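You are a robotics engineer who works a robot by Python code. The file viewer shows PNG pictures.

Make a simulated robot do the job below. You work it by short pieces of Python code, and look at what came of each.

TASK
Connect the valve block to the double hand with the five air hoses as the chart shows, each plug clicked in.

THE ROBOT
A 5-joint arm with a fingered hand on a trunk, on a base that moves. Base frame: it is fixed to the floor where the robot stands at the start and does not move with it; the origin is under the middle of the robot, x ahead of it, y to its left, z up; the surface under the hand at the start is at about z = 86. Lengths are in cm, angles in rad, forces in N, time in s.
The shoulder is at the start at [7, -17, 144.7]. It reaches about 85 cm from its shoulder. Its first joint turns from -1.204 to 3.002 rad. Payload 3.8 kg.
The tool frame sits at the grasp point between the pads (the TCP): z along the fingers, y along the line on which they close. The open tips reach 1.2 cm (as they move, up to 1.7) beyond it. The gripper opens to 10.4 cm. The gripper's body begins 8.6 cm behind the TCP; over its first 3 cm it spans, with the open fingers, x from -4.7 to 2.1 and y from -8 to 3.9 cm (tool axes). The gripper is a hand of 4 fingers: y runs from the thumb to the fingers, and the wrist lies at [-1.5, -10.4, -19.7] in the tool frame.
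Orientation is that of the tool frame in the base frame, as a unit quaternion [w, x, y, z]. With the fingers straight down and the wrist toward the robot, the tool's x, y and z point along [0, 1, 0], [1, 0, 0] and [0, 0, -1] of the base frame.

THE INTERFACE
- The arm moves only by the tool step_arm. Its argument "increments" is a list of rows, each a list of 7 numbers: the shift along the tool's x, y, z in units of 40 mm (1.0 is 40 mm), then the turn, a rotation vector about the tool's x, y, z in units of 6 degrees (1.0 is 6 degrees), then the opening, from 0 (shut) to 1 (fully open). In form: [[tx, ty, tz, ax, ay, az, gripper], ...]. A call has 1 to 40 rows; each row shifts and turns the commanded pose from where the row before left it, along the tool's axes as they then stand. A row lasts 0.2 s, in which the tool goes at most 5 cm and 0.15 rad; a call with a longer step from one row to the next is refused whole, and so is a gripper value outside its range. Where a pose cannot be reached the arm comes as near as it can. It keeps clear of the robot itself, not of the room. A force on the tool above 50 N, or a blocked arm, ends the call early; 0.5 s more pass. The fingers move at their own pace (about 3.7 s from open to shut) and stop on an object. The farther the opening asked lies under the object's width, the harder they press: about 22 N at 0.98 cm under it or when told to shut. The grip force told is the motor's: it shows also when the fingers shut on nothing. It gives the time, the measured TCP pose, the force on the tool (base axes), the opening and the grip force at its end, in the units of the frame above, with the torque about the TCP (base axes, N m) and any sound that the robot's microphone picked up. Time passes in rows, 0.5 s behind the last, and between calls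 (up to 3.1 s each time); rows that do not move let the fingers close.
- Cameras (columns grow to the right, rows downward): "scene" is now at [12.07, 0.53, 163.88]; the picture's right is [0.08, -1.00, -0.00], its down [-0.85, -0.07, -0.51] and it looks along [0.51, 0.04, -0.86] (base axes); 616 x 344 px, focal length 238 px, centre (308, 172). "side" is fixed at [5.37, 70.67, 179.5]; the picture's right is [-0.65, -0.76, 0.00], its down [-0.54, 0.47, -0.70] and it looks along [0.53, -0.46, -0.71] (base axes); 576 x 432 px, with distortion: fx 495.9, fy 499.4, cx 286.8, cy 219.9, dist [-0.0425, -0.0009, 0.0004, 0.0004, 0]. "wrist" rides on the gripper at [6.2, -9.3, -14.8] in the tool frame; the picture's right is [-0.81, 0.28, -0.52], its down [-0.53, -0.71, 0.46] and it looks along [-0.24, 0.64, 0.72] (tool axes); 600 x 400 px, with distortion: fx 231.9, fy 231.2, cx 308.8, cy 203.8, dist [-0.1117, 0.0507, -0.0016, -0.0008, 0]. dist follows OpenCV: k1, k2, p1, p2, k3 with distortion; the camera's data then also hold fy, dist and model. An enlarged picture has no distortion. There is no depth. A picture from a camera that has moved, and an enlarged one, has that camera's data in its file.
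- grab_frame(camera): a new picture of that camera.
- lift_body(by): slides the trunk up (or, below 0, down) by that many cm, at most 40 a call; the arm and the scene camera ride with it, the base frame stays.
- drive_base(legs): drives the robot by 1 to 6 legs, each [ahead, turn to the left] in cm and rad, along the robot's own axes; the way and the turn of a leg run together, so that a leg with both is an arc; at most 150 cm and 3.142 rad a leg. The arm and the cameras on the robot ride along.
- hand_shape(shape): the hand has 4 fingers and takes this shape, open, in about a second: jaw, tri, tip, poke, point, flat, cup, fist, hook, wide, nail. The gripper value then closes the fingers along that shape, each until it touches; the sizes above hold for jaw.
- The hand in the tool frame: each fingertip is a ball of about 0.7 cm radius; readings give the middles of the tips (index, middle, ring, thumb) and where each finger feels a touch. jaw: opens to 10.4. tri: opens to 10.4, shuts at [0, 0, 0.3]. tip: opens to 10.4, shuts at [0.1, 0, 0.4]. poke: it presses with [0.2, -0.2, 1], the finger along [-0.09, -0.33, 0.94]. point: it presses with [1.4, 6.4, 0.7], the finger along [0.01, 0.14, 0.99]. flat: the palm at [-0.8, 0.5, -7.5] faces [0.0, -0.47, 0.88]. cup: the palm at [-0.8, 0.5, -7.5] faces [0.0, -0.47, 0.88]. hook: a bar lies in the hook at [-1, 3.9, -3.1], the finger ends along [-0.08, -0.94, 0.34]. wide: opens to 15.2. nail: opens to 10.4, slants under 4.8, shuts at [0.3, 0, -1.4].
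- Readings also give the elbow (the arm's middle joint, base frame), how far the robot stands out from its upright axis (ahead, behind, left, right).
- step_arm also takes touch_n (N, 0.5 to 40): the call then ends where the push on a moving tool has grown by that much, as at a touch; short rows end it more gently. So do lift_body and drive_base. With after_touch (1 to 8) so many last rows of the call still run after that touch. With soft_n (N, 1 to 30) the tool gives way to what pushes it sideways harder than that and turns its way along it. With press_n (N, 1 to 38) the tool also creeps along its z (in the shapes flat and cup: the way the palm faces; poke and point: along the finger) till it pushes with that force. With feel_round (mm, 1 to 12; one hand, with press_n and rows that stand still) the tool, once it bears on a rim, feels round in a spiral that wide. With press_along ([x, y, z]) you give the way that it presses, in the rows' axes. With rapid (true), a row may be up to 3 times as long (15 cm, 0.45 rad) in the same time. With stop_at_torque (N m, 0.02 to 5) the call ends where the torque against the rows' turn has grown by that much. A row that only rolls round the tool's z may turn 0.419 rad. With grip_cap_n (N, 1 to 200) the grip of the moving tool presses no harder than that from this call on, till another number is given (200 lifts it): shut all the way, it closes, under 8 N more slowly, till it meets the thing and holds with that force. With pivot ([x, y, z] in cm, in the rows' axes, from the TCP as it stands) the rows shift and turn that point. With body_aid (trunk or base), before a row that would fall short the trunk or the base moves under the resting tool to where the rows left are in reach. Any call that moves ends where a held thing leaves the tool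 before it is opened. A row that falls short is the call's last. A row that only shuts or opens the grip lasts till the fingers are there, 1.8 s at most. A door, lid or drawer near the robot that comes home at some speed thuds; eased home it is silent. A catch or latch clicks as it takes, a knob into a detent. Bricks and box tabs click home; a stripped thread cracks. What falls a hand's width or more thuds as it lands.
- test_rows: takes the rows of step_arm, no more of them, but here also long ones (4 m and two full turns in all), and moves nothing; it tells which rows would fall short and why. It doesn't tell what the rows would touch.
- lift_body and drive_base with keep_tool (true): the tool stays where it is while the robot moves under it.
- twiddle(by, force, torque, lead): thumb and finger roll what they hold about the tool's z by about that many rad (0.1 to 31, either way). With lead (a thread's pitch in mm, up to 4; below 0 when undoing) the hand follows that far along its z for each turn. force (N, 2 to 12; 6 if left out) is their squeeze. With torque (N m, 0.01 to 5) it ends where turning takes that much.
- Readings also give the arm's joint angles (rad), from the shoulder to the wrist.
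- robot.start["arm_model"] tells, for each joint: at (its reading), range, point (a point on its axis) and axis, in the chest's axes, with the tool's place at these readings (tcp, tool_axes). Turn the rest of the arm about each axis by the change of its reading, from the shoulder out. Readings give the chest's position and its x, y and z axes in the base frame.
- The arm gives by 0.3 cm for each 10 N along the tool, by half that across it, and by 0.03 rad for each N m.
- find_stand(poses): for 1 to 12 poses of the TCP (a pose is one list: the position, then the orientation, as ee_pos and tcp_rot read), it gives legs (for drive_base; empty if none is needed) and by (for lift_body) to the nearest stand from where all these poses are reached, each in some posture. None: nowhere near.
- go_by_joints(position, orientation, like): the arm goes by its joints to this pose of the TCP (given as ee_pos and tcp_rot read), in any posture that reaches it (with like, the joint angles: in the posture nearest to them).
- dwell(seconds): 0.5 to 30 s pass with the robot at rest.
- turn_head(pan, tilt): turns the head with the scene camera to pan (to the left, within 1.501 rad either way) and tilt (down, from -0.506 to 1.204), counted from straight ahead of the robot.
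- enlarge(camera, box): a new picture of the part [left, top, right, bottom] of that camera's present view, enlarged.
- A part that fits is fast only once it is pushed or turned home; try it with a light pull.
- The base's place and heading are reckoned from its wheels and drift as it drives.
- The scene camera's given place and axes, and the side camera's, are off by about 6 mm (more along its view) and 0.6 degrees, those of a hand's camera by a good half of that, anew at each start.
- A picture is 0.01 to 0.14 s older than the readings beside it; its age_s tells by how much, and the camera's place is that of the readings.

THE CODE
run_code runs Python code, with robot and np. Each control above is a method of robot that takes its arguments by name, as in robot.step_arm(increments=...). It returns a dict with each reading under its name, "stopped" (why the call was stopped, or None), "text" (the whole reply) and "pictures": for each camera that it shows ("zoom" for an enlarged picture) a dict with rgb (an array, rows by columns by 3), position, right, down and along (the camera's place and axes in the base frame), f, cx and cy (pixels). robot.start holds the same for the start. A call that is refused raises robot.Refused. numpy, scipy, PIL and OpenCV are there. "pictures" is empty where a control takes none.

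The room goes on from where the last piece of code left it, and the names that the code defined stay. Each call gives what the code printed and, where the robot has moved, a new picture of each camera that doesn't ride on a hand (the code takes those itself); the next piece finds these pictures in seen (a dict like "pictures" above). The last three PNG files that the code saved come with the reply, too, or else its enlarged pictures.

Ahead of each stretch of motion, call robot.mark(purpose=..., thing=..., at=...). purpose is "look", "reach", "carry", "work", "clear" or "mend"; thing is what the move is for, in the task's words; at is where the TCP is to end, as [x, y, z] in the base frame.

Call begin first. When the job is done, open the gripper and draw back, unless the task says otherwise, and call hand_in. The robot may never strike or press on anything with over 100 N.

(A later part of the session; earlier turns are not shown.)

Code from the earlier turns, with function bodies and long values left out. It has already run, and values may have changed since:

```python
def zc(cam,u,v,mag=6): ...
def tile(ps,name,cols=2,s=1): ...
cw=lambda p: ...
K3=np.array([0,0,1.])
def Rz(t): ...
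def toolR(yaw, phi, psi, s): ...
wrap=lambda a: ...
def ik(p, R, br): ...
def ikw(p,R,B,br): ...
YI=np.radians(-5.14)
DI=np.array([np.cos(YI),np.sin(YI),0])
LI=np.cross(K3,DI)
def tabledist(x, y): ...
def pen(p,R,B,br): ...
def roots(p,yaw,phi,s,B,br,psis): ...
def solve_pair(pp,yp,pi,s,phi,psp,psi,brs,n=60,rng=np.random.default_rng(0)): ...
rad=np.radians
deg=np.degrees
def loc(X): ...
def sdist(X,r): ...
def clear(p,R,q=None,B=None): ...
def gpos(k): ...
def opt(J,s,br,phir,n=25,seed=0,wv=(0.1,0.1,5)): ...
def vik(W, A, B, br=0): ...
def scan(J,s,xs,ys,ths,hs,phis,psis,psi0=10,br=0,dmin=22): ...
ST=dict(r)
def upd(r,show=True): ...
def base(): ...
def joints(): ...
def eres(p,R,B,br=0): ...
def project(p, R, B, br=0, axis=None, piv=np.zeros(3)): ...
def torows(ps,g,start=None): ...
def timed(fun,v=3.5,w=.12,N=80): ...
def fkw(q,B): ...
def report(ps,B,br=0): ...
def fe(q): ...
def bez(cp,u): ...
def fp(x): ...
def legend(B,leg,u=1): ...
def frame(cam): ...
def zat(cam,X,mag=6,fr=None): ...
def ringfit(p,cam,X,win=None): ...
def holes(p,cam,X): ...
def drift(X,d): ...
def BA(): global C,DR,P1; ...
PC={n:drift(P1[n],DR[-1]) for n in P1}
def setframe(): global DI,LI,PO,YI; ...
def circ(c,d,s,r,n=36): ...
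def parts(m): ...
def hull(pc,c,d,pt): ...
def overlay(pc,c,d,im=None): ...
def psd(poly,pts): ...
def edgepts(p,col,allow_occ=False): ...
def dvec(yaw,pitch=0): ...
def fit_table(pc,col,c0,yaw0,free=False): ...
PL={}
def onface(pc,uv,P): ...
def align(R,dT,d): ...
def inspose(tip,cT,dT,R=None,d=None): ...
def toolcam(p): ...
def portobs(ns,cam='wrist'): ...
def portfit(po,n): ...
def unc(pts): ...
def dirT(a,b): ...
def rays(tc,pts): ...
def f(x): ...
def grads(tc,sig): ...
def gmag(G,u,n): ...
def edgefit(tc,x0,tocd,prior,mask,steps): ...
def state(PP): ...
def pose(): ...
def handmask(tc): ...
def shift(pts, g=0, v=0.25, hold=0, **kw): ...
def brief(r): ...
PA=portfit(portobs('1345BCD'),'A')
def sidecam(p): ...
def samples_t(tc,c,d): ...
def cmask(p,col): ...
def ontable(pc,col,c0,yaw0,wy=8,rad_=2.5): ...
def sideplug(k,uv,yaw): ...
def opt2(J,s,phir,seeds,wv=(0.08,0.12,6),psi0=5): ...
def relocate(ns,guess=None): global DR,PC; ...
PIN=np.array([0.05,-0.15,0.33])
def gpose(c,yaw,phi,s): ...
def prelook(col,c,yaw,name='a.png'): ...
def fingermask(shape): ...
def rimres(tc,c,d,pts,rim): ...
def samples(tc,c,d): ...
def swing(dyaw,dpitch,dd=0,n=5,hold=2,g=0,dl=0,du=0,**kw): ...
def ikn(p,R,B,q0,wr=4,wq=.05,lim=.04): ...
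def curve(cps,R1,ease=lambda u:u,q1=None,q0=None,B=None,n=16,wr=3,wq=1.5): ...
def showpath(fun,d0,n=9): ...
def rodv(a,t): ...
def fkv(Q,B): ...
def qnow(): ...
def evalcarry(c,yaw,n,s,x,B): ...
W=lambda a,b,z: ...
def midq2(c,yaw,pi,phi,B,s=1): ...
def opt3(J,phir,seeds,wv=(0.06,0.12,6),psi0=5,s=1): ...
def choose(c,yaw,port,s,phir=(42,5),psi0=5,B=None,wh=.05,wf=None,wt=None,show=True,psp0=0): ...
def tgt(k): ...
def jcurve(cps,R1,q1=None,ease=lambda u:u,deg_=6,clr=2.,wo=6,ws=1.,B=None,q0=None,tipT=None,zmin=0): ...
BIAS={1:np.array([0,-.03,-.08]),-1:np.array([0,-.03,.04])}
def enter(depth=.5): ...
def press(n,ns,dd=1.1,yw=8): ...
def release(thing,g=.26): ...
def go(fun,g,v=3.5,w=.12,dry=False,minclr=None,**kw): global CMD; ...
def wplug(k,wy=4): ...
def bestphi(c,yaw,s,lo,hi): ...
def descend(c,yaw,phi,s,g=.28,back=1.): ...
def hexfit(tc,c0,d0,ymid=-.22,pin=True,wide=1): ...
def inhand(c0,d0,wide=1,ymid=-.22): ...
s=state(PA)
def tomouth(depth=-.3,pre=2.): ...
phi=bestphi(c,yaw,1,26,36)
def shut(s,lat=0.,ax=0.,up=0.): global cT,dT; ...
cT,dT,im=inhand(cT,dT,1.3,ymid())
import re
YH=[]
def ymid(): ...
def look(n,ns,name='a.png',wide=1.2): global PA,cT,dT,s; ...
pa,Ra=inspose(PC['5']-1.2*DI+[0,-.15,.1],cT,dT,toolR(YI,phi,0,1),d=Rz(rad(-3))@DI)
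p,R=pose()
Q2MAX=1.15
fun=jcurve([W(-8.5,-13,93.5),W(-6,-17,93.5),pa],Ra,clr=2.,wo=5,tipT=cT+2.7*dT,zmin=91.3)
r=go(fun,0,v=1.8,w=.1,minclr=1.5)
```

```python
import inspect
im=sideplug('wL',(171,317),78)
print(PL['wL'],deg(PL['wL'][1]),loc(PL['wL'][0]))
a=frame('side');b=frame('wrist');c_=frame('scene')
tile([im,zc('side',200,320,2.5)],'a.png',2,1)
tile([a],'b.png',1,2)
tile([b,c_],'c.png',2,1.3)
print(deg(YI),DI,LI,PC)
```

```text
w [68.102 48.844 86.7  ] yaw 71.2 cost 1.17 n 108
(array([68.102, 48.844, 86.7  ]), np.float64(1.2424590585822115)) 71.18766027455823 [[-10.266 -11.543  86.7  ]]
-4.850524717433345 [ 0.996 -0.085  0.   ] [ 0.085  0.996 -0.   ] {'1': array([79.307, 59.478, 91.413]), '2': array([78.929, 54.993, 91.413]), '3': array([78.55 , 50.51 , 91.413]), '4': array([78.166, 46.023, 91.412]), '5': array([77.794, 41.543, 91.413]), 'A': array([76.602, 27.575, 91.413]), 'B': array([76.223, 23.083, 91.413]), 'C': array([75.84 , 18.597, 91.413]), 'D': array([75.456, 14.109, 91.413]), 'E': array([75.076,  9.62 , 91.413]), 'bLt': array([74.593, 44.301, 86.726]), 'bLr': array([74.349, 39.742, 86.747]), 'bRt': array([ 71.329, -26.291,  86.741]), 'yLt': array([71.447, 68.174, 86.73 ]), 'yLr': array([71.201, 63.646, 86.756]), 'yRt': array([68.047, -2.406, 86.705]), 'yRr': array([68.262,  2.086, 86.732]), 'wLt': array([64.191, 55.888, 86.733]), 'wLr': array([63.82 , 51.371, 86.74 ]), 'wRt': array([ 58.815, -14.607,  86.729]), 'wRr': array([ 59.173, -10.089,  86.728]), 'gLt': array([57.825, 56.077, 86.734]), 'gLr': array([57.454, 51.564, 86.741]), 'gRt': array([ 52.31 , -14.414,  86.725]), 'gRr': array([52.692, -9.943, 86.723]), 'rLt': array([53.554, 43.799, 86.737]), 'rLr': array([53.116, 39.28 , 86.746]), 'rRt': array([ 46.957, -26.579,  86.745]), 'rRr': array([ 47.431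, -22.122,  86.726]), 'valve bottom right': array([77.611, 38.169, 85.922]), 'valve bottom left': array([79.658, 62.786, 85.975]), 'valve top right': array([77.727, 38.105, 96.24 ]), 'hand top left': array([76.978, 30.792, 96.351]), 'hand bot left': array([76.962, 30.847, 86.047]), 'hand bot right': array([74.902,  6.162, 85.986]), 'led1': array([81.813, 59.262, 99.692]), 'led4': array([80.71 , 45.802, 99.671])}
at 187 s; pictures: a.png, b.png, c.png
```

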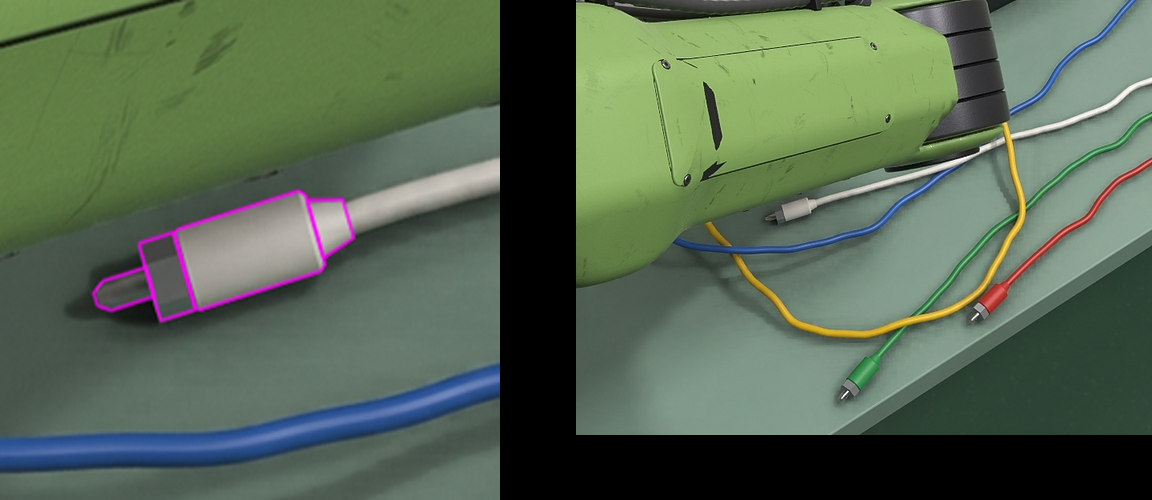

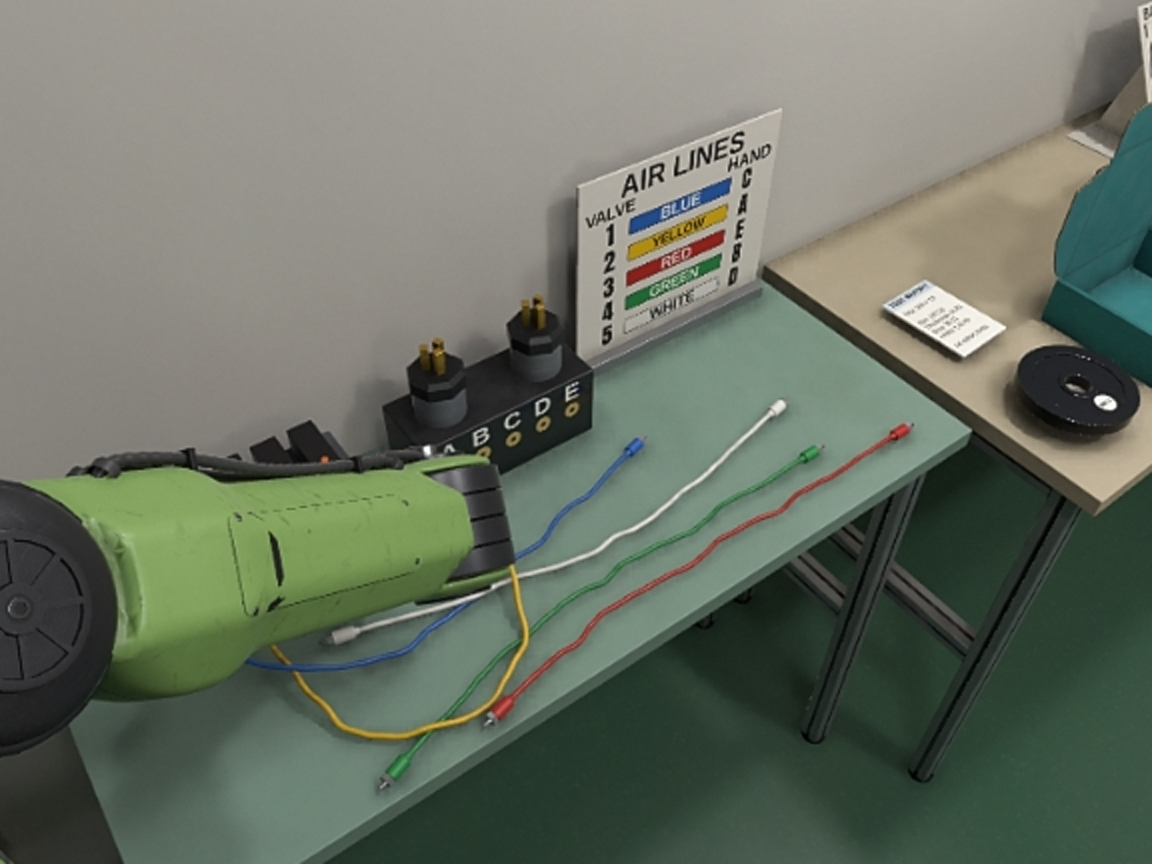

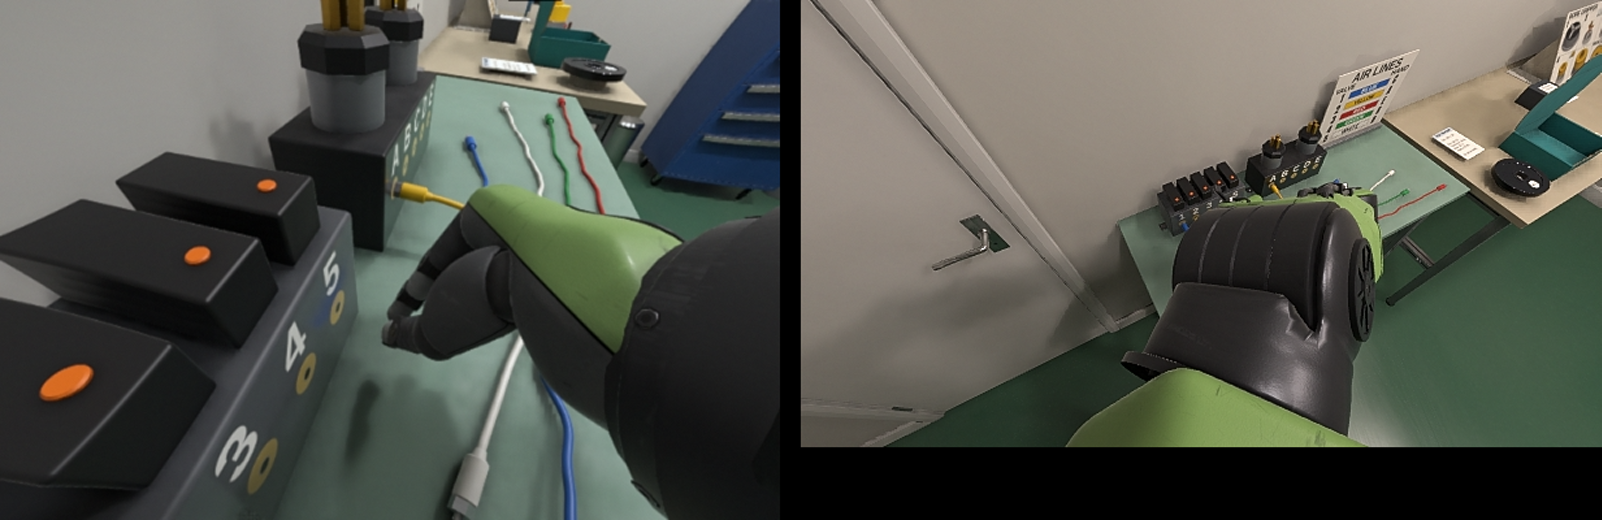

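```python
print(deg(phi),Q2MAX,PIN,BIAS)
c,yaw=PL['wL']
x=choose(c,yaw,PC['5'],1,(33,5),wh=2)
ph=bestphi(c,yaw,1,26,42)
for a in (26,30,34,38,42):
    pg,Rg=gpose(c,yaw,rad(a),1);o=ikw(pg,Rg,base(),0)
    pa,Ra=inspose(PC['5']-1.3*DI,np.array([0,-.2,.4]),dirT(rad(a),0),toolR(YI,rad(a),0,1));o2=ikw(pa,Ra,base(),0)
    print(a,deg(np.arcsin(Rg[2,1])).round(1),o,clear(pg,Rg).min().round(1),'|',deg(np.arcsin(Ra[2,1])).round(1),o2,clear(pa,Ra).min().round(1))
print(ST['text'])
```

```text
33.5 1.15 [ 0.05 -0.15  0.33] {1: array([ 0.  , -0.03, -0.08]), -1: array([ 0.  , -0.03,  0.04])}
cost 7.6 phi,psp,psi,psi2 [32.1  4.5  2.8 -0. ] dh,df,dt [-0.038 -0.     0.   ]
    [-0.629  0.781  0.886  0.406  1.843] -0.0019    [-0.394  0.8    1.205 -1.112  2.828] 0.0  mid 0.79
phi 41.5 roll 0.1
26 -4.7 (array([-0.675,  0.812,  1.003,  0.24 ,  1.82 ]), np.float64(4.569715085924522e-06)) 0.9 | 4.2 (array([-0.522,  0.832,  1.325, -1.123,  2.727]), np.float64(8.804586323944409e-10)) 3.7
30 -4.5 (array([-0.639,  0.79 ,  0.914,  0.358,  1.832]), np.float64(5.248424102738773e-06)) 0.9 | -0.3 (array([-0.58 ,  0.851,  1.341, -1.023,  2.846]), np.float64(1.6285198891171044e-09)) 3.8
34 -3.8 (array([-0.592,  0.765,  0.808,  0.484,  1.835]), np.float64(4.153135985897329e-06)) 0.8 | -6.1 (array([-0.641,  0.873,  1.345, -0.898,  2.982]), np.float64(-2.496666312877495e-09)) 3.9
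38 -2.5 (array([-0.526,  0.734,  0.673,  0.628,  1.824]), np.float64(1.321846719193545e-06)) 0.9 | -14.2 (array([-0.702,  0.897,  1.329, -0.73 , -3.14 ]), np.float64(-7.820444660878222e-06)) 4.0
42 0.8 (array([-0.41 ,  0.691,  0.451,  0.829,  1.774]), np.float64(1.356644013339457e-07)) 0.6 | -26.8 (array([-0.762,  0.921,  1.266, -0.459, -2.933]), np.float64(-7.091337337291354e-11)) 4.1
clock: 186.8
ee_pos: [73.84, 41.91, 91.67]
tcp_rot: [0.024, 0.965, -0.054, 0.254]
force: [1.0, -0.5, 0.1]
wrist_torque: [0.0, 0.02, -0.02]
finger_gap: 0.55
gripper_force: 0.1
shape: tip
fingertips: [[0.16, 1.09, 0.35], [-0.74, -0.46, -4.81], [-2.54, -0.7, -5.58], [0.04, -0.93, 0.3]]
joint angles: [-0.541, 0.838, 0.0, 1.332, 0.0, -1.082, 2.82]
elbow: [44.17, 48.17, 127.32]
joints allow a turn about the tool's z of: [0.0, 0.0]
trunk travel left (down, up): [-93.5, 0.5]
robot x, y, heading: [21.14, 84.06, 0.619]
stands out: [27.2, 27.2, 30.9, 67.1]
chest position: [21.27, 83.82, 148.39]
chest axes: [[0.8149, 0.5796, 0.0002], [-0.5796, 0.8149, 0.0003], [0.0, -0.0004, 1.0]]
head pan, tilt: [-1.203, 0.979]
stopped in row 19: the held thing left the tool; the commanded pose is now the measured one
at 187 s; pictures: none, as the robot has not moved
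```

```python
def shut(s,lat=0.,ax=0.,up=0.,cap=200):
    global cT,dT
    p,R=pose();d0=dirT(phi if s>0 else np.pi-phi,0);u_=(R.T@[0,0,up]+[0,lat,0]+ax*d0)/4
    r=upd(robot.step_arm(increments=[[*map(float,u_),0,0,0,0]]+[[0,0,0,0,0,0,0]]*2,grip_cap_n=cap),False);brief(r)
    cT,dT,im=inhand(np.array([-.1,-.2,.45]) if s>0 else np.array([.3,-.2,.3]),d0,1.3);tile([im,zc('wrist',305,250,3)],'a.png',2)
    return r['gripper_force']>5 and .85<r['finger_gap']<1.5
phi=rad(33)
pe=c-2.5*dvec(yaw)+[0,0,4.5]
fun=jcurve([W(-8,-17.5,93),W(-10.5,-15.5,93),pe],toolR(yaw,phi,0,1),clr=2.5,wo=4,zmin=89.5)
showpath(fun,dirT(phi,0))
robot.mark(purpose='mend',thing='white hose, valve-side plug',at=(c+[0,0,.3]).round(1).tolist())
r=go(fun,.27,v=2.3,w=.11,minclr=1.8,grip_cap_n=200)
im=wplug('wL');tile([im,frame('wrist')],'a.png',2,1.2)
```

```text
[ -3.9 -18.1  91.7] [-0.54  0.84  1.32 -1.07  2.81] [-7. -4.  1.] 3.3
[ -5.4 -17.8  92.2] [-0.69  0.9   1.41 -0.92  2.83] [ 3. -5. -1.] 4.6
[ -6.6 -17.5  92.5] [-0.82  0.97  1.44 -0.76  2.82] [14. -7. -4.] 5.3
[ -7.6 -17.   92.5] [-0.91  1.03  1.43 -0.56  2.78] [25. -9. -8.] 5.7
[ -8.5 -16.4  92.3] [-0.96  1.06  1.37 -0.33  2.68] [ 36. -10. -12.] 5.6
[ -9.3 -15.8  92.1] [-0.96  1.05  1.27 -0.07  2.53] [ 48.  -8. -16.] 5.5
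[-10.  -15.2  92. ] [-0.91  1.01  1.15  0.19  2.35] [ 59.  -4. -17.] 5.3
[-10.6 -14.6  91.8] [-0.83  0.95  1.01  0.42  2.14] [ 69.   0. -13.] 5.2
[-10.8 -14.   91.2] [-0.73  0.88  0.86  0.6   1.93] [77.  3. -6.] 4.9
rows 17 qmin [-0.964  0.848  0.858 -1.045  1.935] qmax [-0.569  1.061  1.446  0.604  2.829] dq 0.13 hand clr 3.73 arm clr 12.1 e 0.001
clock: 191.1 ; ee_pos: [67.33, 46.6, 91.08] ; force: [-0.1, -0.5, 0.5] ; wrist_torque: [0.03, 0.02, 0.0] ; finger_gap: 2.68 ; gripper_force: 0.0 ; fingertips: [[0.0, 2.13, 0.5], [-0.74, -0.29, -4.72], [-2.54, -0.7, -5.58], [-0.01, -2.28, 0.3]]
err [-0.003  0.067 -0.242] [ 0.066 -0.121  0.303]
w [68.176 48.628 86.7  ] yaw 72.0 cost 0.86 n 102
was [68.102 48.844 86.7  ] 71.2
at 191 s; pictures: scene, side, a.png
```

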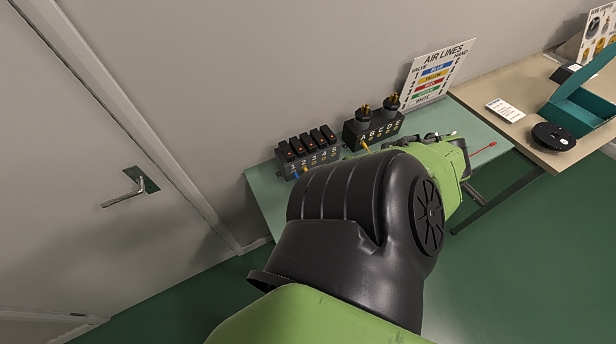

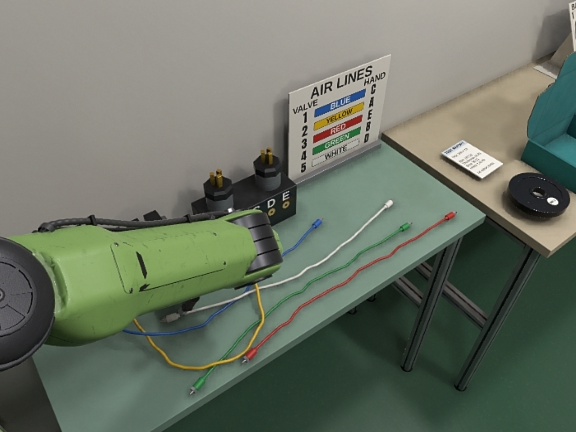

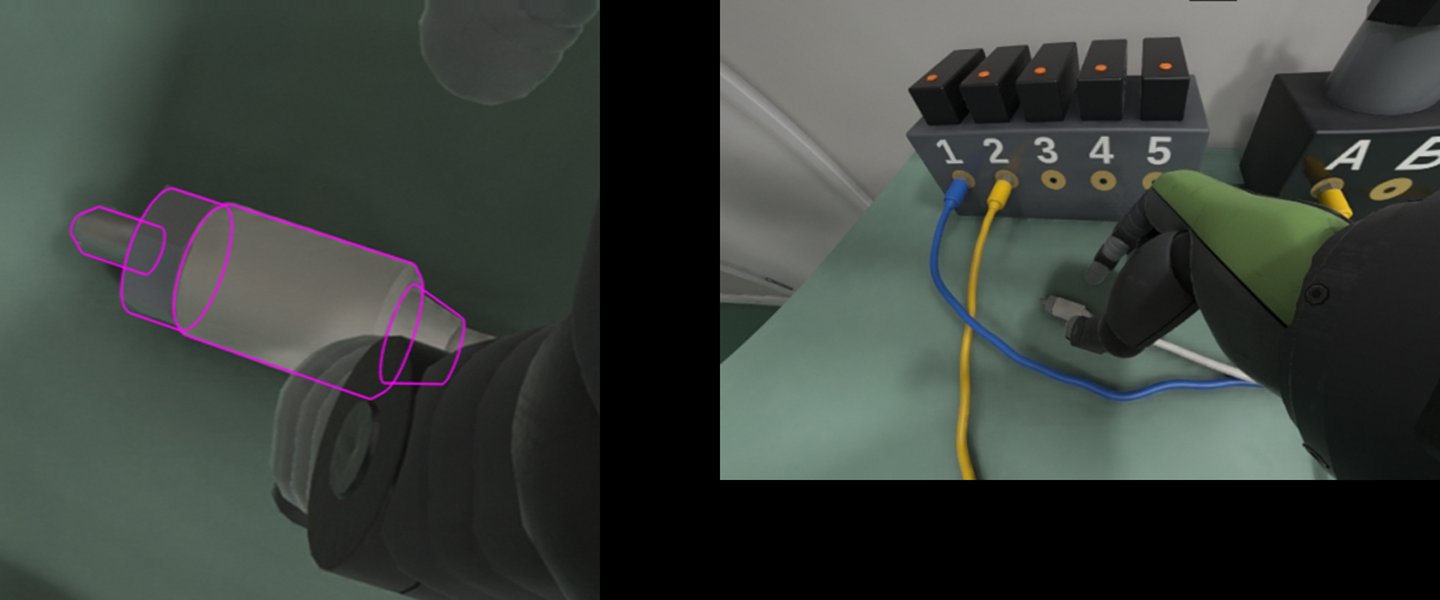

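```python
c,yaw=PL['wL']
r=descend(c,yaw,phi,1,g=.27,back=.7)
print(deg(np.arcsin(pose()[1][2,1])))
cc,yy=prelook('w',c,yaw)
```

```text
rows 12 qmin [-0.716  0.763  0.797  0.482  1.805] qmax [-0.585  0.869  0.861  0.6    1.92 ] dq 0.02 hand clr 0.76 arm clr 10.9 e 0.0
clock: 194.1 ; ee_pos: [68.1, 48.26, 87.35] ; force: [-0.3, 0.2, 1.5] ; wrist_torque: [0.0, -0.07, 0.02] ; finger_gap: 2.87 ; gripper_force: 0.0 ; fingertips: [[-0.03, 1.99, 0.39], [-0.74, -0.29, -4.72], [-2.54, -0.7, -5.58], [-0.01, -2.28, 0.3]] ; touch: [[-0.55, 2.06, 1.07], -, -, -] ; stopped in row 12: the force on the tool changed by as much as was asked; the commanded pose now lies on the row's line, as far along as the tool got
err [ 0.069 -0.195  0.602] [0.483 0.388 0.431]
-3.472792346717177
plug [68.074 48.624 87.103] yaw 71.4 tool [ 0.123 -0.363  0.456] dyaw 1.1 axial -0.13 lat 0.21 up 0.05 cost 0.73
at 194 s; pictures: scene, side, a.png
```

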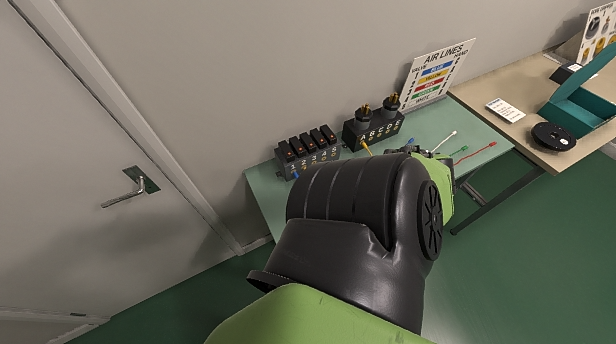

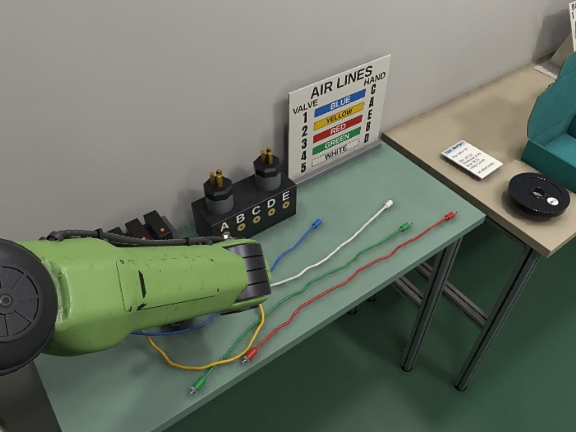

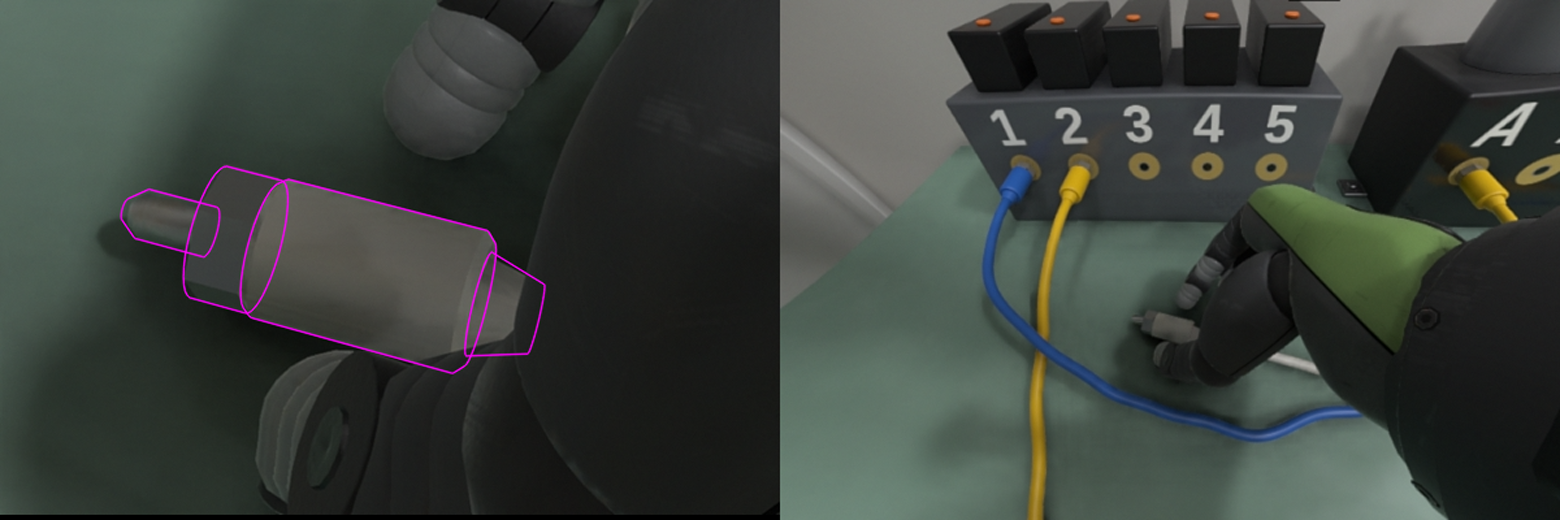

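```python
def narrow(s,g,lat=0.,ax=0.,up=0.,hold=2,**kw):
    p,R=pose();d0=dirT(phi if s>0 else np.pi-phi,0)
    a=(np.array([0,lat,0])-(R@[0,lat,0])[2]*R.T@K3+ax*d0)/4;b=R.T@[0,0,up]/4
    r=upd(robot.step_arm(increments=[[*map(float,a+b*.3),0,0,0,g],[*map(float,b*.7),0,0,0,g]]+[[0,0,0,0,0,0,g]]*hold,**kw),False);brief(r);return r
r=narrow(1,.19,lat=-.15,ax=.1,up=-.17)
cc,yy=prelook('w',cc,yy)
```

```text
clock: 195.3 ; ee_pos: [68.15, 48.38, 87.24] ; force: [0.9, 0.4, 0.4] ; mean force: [-0.04, 0.26, 1.6] ; wrist_torque: [-0.01, -0.01, 0.01] ; finger_gap: 2.02 ; gripper_force: 2.0 ; fingertips: [[0.06, 1.28, 0.32], [-0.75, -0.21, -5.57], [-2.47, -0.55, -6.32], [-0.01, -1.6, 0.21]]
plug [68.102 48.672 87.175] yaw 72.4 tool [ 0.096 -0.258  0.217] dyaw -0.0 axial 0.02 lat 0.11 up -0.13 cost 0.47
at 195 s; pictures: scene, side, a.png
```

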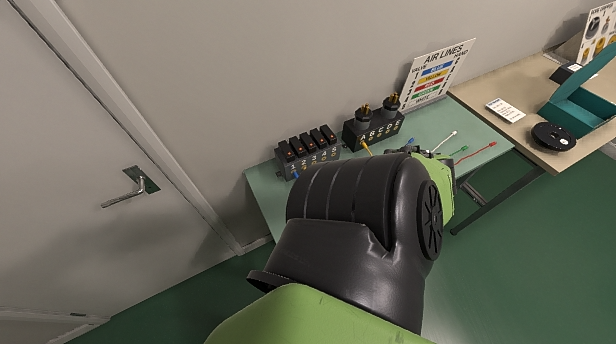

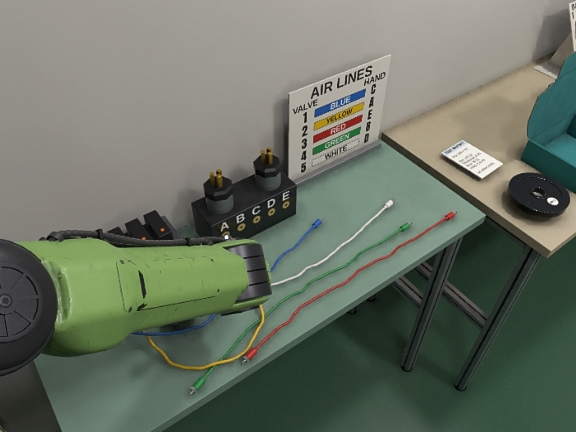

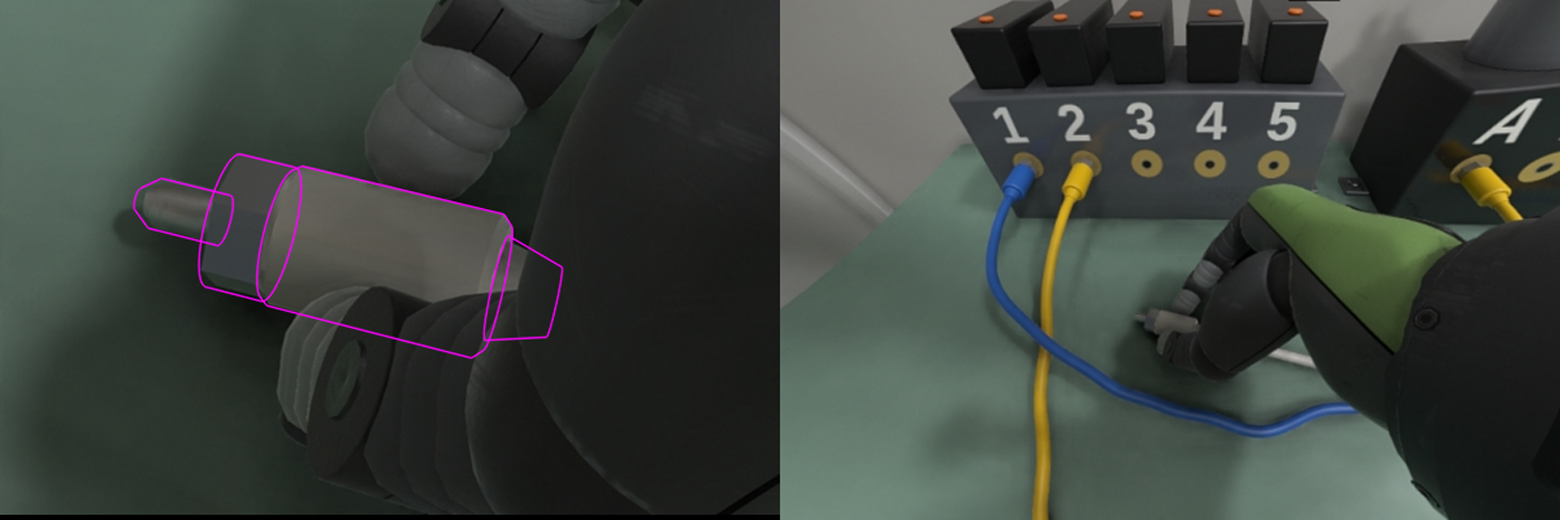

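```python
ok=shut(1,lat=0,ax=0,up=-.08);print(ok)
```

```text
clock: 196.5 ; ee_pos: [68.12, 48.41, 87.24] ; force: [1.2, 0.5, 2.9] ; mean force: [-0.06, -0.53, 1.52] ; wrist_torque: [0.02, -0.03, 0.03] ; finger_gap: 1.38 ; gripper_force: 17.5 ; fingertips: [[0.11, 1.08, 0.27], [-0.76, -0.26, -5.76], [-2.48, -0.4, -6.57], [0.11, -1.28, 0.19]] ; touch: [[0.06, 0.66, 0.36], -, -, [-0.08, -0.77, 0.38]]
inhand c [ 0.141 -0.213  0.267] phi 33.6 yaw -1.3 tip [ 2.456 -0.278  1.804] axial -0.02 off [-0.028 -0.007  0.041] cost 0.56 n 95
True
at 196 s; pictures: scene, side, a.png
```

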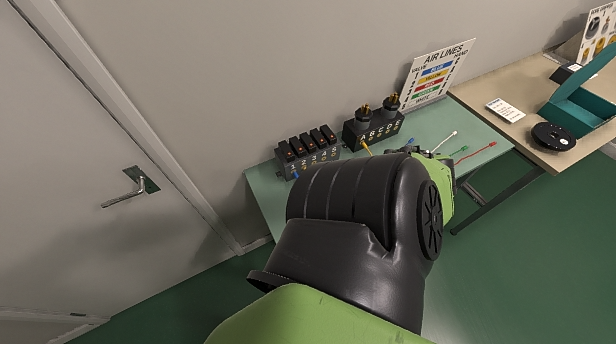

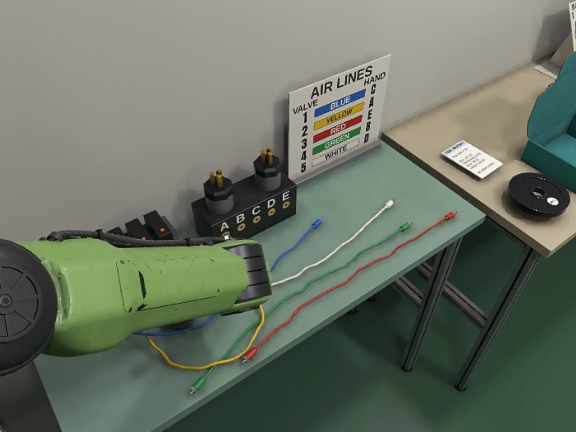

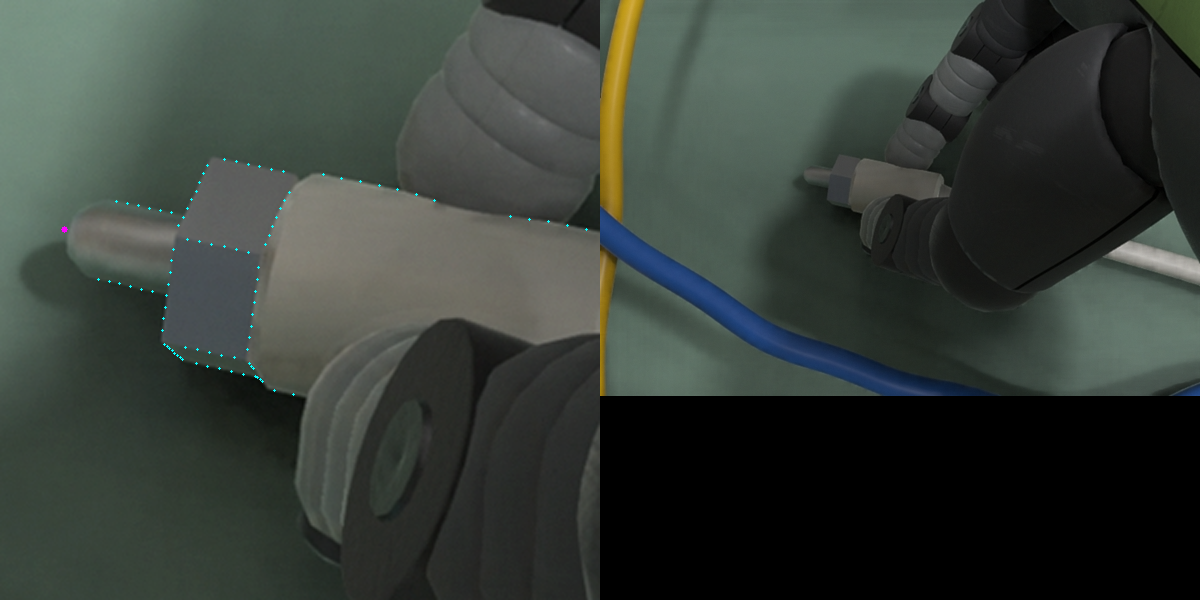

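```python
p,R=pose()
pa,Ra=inspose(PC['5']-1.3*DI,cT,dT,toolR(YI,phi,0,1))
robot.mark(purpose='carry',thing='white hose, plug for valve port 5',at=pa.round(1).tolist())
fun=jcurve([p+[0,0,4],W(-9,-13.5,93),W(-6.5,-17,93),pa],Ra,clr=2.2,wo=4,zmin=89.5,tipT=cT+2.78*dT,ease=lambda u:np.clip((u-.08)/.92,0,1))
showpath(fun,dT)
r=go(fun,0,v=1.6,w=.10,minclr=.7)
look('5','345')
```

```text
[-10.1 -11.9  87.3] [-0.61  0.78  0.83  0.48  1.83] [74. -0. -4.] 1.3
[ -9.9 -12.1  89.1] [-0.72  0.86  1.    0.33  2.  ] [70. -1. -9.] 2.8
[ -9.5 -12.5  90.3] [-0.82  0.94  1.16  0.13  2.21] [ 63.  -4. -13.] 3.8
[ -8.9 -13.2  91.2] [-0.89  1.    1.28 -0.09  2.43] [ 52.  -7. -15.] 4.6
[ -8.1 -14.2  91.8] [-0.91  1.02  1.38 -0.31  2.63] [ 40.  -8. -13.] 5.1
[ -7.3 -15.3  92.3] [-0.89  1.02  1.43 -0.52  2.78] [ 27.  -8. -11.] 5.3
[ -6.4 -16.4  92.4] [-0.83  0.98  1.44 -0.68  2.87] [16. -5. -8.] 5.1
[ -5.5 -17.4  92.1] [-0.74  0.92  1.41 -0.82  2.93] [ 5. -3. -6.] 4.7
[ -4.3 -18.2  91.5] [-0.61  0.86  1.34 -0.94  2.96] [-5. -0. -5.] 3.9
rows 17 qmin [-0.912  0.801  0.879 -0.939  1.871] qmax [-0.614  1.026  1.445  0.439  2.959] dq 0.14 hand clr 1.72 arm clr 12.3 e 0.001
clock: 200.3 ; ee_pos: [73.43, 41.69, 91.3] ; force: [0.0, -0.9, 0.4] ; wrist_torque: [0.01, -0.02, 0.01] ; finger_gap: 1.1 ; gripper_force: 22.2 ; fingertips: [[0.21, 0.96, 0.29], [-0.8, -0.17, -5.9], [-2.56, -0.44, -6.61], [0.09, -1.1, 0.25]] ; touch: [[0.09, 0.7, 0.38], -, -, [-0.01, -0.67, 0.39]]
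err [ 0.008 -0.133 -0.352] [-0.071  0.17  -0.105]
3 left -0.15 up 0.33 1.29 | 4 left -0.09 up 0.38 1.2 | 5 left 0.01 up 0.44 1.35 | 
portfit [ 0.129 -0.132  0.143  0.27  -0.028] sd [0.011 0.004 0.02 ] cost 0.7
inhand c [ 0.023 -0.029  0.696] phi 30.1 yaw -5.1 tip [ 2.418 -0.276  2.086] axial -0.13 off [ 0.192  0.009 -0.329] cost 0.45 n 69
PIN depth -1.29 left 0.01 up -0.76 | yaw 3.4 pitch 3.6 roll -4.8
at 204 s; pictures: scene, side, a.png
```

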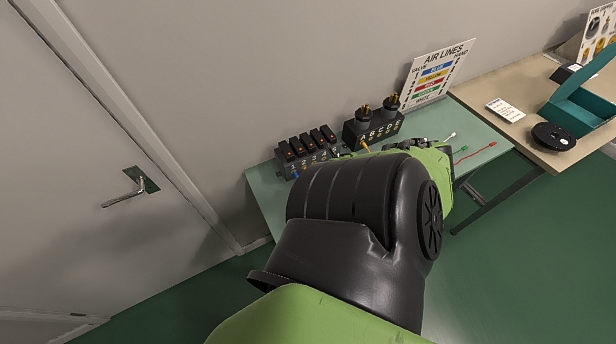

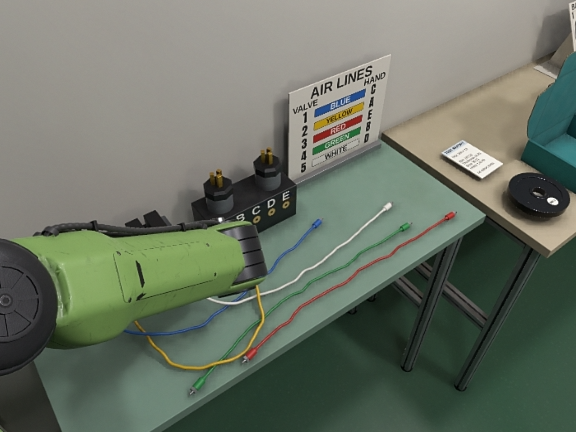

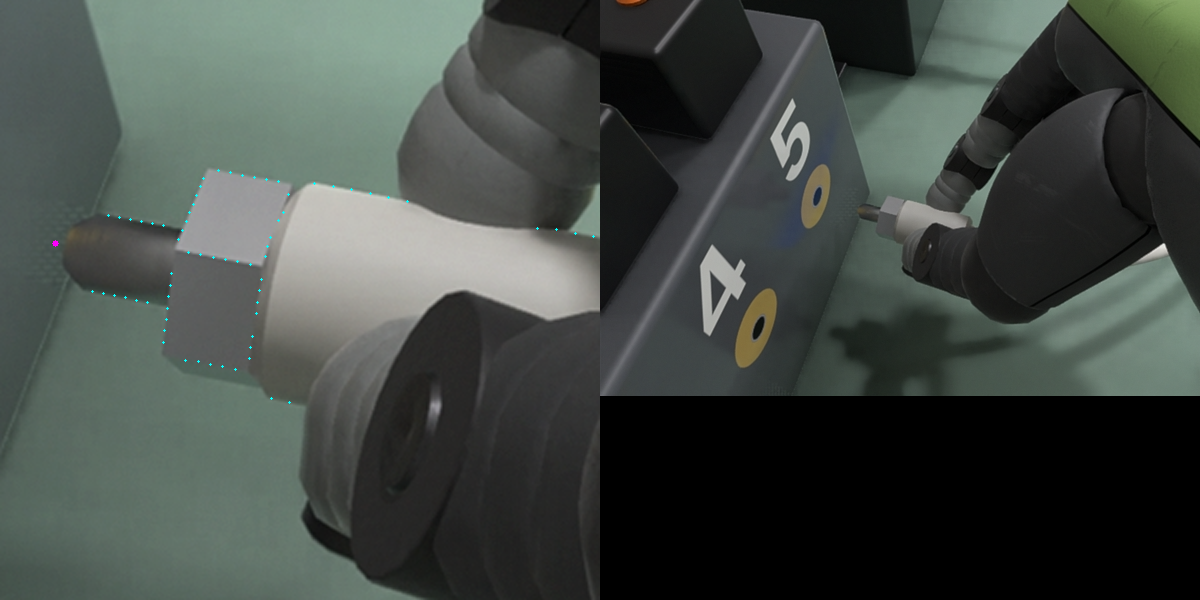

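```python
robot.mark(purpose='work',thing='white hose, plug into valve port 5',at=(pa+2.2*DI).round(1).tolist())
tomouth(-.3,pre=2)
look('5','45','a.png')
if abs(s[1])<.4 and abs(s[2])<.45 and ST['finger_gap']>.6:
    r=enter()
    look('5','45','b.png')
    if s[0]>.15 and abs(s[1])<.25 and abs(s[2])<.3:
        press('5','34')
```

```text
rows 3 qmin [-0.559  0.816  1.297 -1.165  2.828] qmax [-0.469  0.838  1.318 -1.017  2.907] dq 0.08 hand clr 2.46 arm clr 10.2 e 0.0
clock: 206.1 ; ee_pos: [74.39, 41.88, 92.17] ; force: [0.7, 0.3, 0.1] ; wrist_torque: [0.0, 0.01, 0.02] ; finger_gap: 1.1 ; gripper_force: 22.0 ; fingertips: [[0.21, 0.96, 0.29], [-0.8, -0.17, -5.9], [-2.56, -0.44, -6.61], [0.2, -1.22, 0.15]] ; touch: [[0.11, 0.59, 0.42], -, -, [0.13, -0.71, 0.38]]
4 left -0.26 up 0.11 1.24 | 5 left -0.20 up 0.25 1.32 | 
portfit [ 0.015 -0.241  0.185  0.368 -0.1  ] sd [0.016 0.027 0.052] cost 1.2
inhand c [ 0.058 -0.058  0.627] phi 30.7 yaw -1.3 tip [ 2.449 -0.121  2.045] axial -0.13 off [ 0.155  0.005 -0.26 ] cost 0.31 n 96
PIN depth -0.42 left -0.16 up 0.11 | yaw -5.7 pitch -0.5 roll 2.5
clock: 210.7 ; ee_pos: [75.09, 42.0, 91.97] ; force: [-4.5, -0.3, 0.8] ; mean force: [-3.48, -0.15, 0.65] ; wrist_torque: [-0.01, -0.01, -0.02] ; finger_gap: 1.09 ; gripper_force: 22.2 ; fingertips: [[0.21, 0.96, 0.29], [-0.8, -0.17, -5.9], [-2.56, -0.44, -6.61], [0.09, -1.11, 0.19]] ; touch: [[0.11, 0.68, 0.45], -, -, [0.0, -0.74, 0.37]]
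4 left -0.10 up 0.34 1.27 | 
inhand c [ 0.024 -0.069  0.563] phi 27.8 yaw -2.3 tip [ 2.482 -0.182  1.857] axial -0.06 off [ 0.125  0.004 -0.237] cost 0.41 n 91
PIN depth 0.33 left 0.08 up -0.02 | yaw -4.7 pitch 2.6 roll 2.1
rows 8 qmin [-0.423  0.779  1.175 -1.266  2.795] qmax [-0.309  0.807  1.263 -1.179  2.809] dq 0.02 hand clr 0.33 arm clr 6.9 e 0.0
clock: 212.5 ; ee_pos: [75.62, 41.85, 92.01] ; force: [-12.4, 0.8, 2.3] ; mean force: [-12.18, 1.34, 2.66] ; wrist_torque: [-0.02, 0.0, 0.0] ; finger_gap: 1.09 ; gripper_force: 21.6 ; fingertips: [[0.21, 1.15, 0.22], [-0.8, -0.17, -5.9], [-2.56, -0.44, -6.61], [-0.27, -1.12, 0.19]] ; touch: [[-0.02, 0.59, 0.36], -, -, [-0.36, -0.6, 0.35]]
F axial -12.2 left 0.3 up 2.7
NO SNAP

inhand c [-0.233  0.009  0.514] phi 25.1 yaw -13.1 tip [ 2.22  -0.62   1.663] axial 0.22 off [ 0.143  0.003 -0.303] cost 0.32 n 64
PIN depth 0.83 left 0.14 up 0.11 | yaw -1.8 pitch 3.9 roll 4.1
at 213 s; pictures: scene, side, b.png, a.png
```

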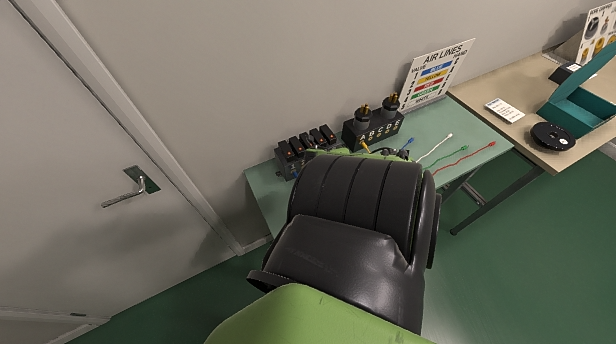

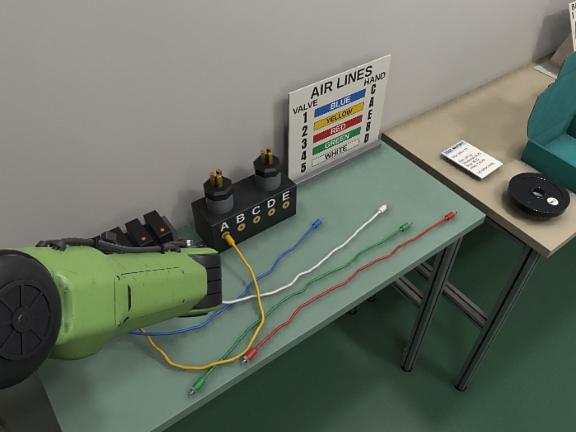

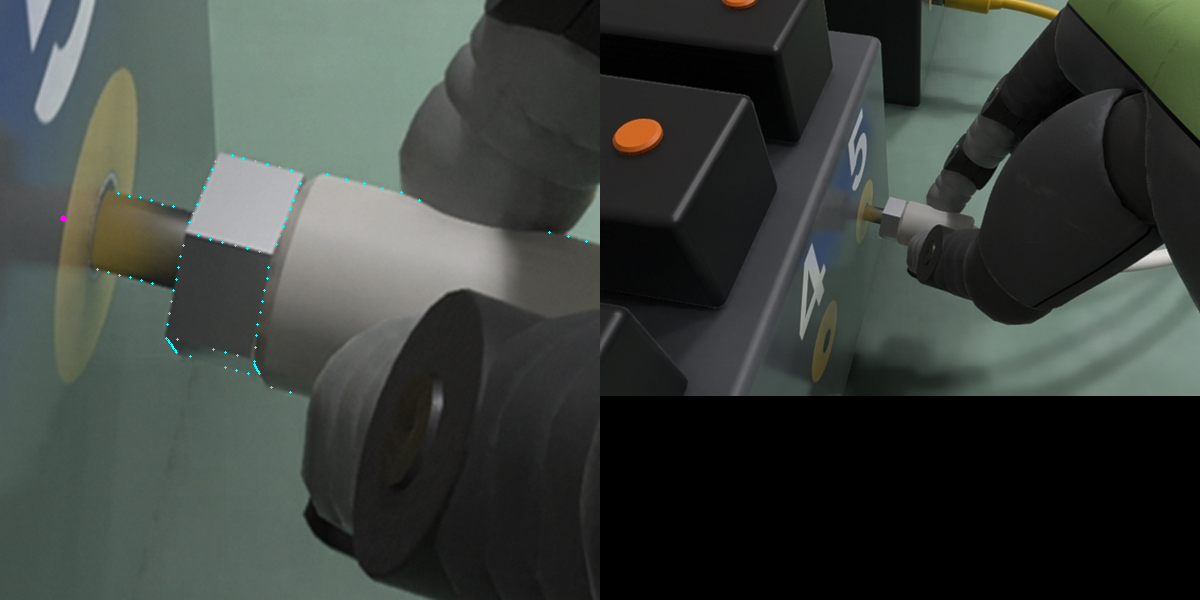

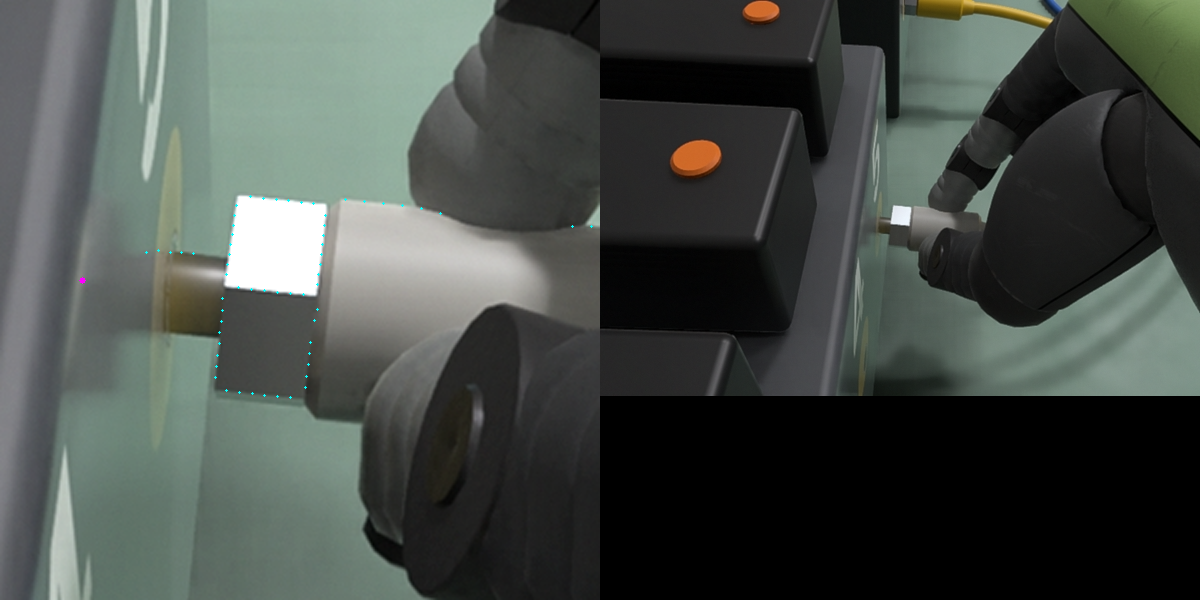

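```python
def nudge(n,ns,dd=.15,dl=0,du=0,yw=6,dyaw=0):
    sg=int(np.sign(dT[0]))
    r=swing(dyaw,0,dd=dd,dl=dl,du=du,n=3,hold=2)
    if r.get('heard'):
        F=np.array(r.get('mean force',r['force']))@DI
        r2=swing(yw*sg,0,dd=(F-4)/15,n=5,hold=2)
    else: print('NO SNAP')
    look(n,ns)
nudge('5','34',dd=.18,dl=-.04,du=.18)
```

```text
rows 5 qmin [-0.3    0.779  1.171 -1.28   2.78 ] qmax [-0.298  0.781  1.172 -1.278  2.782] dq 0.0 hand clr 0.45 arm clr 7.0 e 0.0
clock: 213.7 ; ee_pos: [76.01, 41.8, 92.15] ; force: [-10.5, 2.3, 1.8] ; mean force: [-11.11, 2.16, 1.49] ; wrist_torque: [-0.01, 0.06, 0.04] ; finger_gap: 1.06 ; gripper_force: 21.8 ; fingertips: [[0.18, 0.98, 0.34], [-0.8, -0.17, -5.9], [-2.56, -0.44, -6.61], [-0.25, -1.11, 0.23]] ; touch: [[-0.02, 0.67, 0.43], -, -, [-0.25, -0.59, 0.33]] ; heard: snap
F axial -11.3 left 1.2 up 1.5
rows 7 qmin [-0.415  0.786  1.191 -1.261  2.787] qmax [-0.327  0.808  1.258 -1.202  2.797] dq 0.02 hand clr 0.68 arm clr 7.4 e 0.0
clock: 215.6 ; ee_pos: [75.59, 41.79, 92.6] ; force: [0.8, -2.0, 8.9] ; mean force: [-0.09, -1.43, 5.38] ; wrist_torque: [0.0, -0.06, 0.02] ; finger_gap: 0.76 ; gripper_force: 0.1 ; fingertips: [[0.18, 0.98, 0.34], [-0.88, -0.45, -5.04], [-2.55, -0.68, -5.87], [0.81, -0.09, -0.01]] ; touch: [-, -, -, [0.29, -0.1, 0.79]]
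F axial 0.0 left -1.4 up 5.4
3 left -0.02 up 0.61 1.53 | 
inhand c [-0.42   0.233  1.585] phi 25.3 yaw -11.5 tip [ 2.042 -0.324  2.75 ] axial -0.08 off [ 0.593  0.004 -1.251] cost 0.95 n 33
PIN depth 1.00 left 0.02 up -0.37 | yaw 2.8 pitch 4.7 roll 3.3
at 216 s; pictures: scene, side, a.png
```

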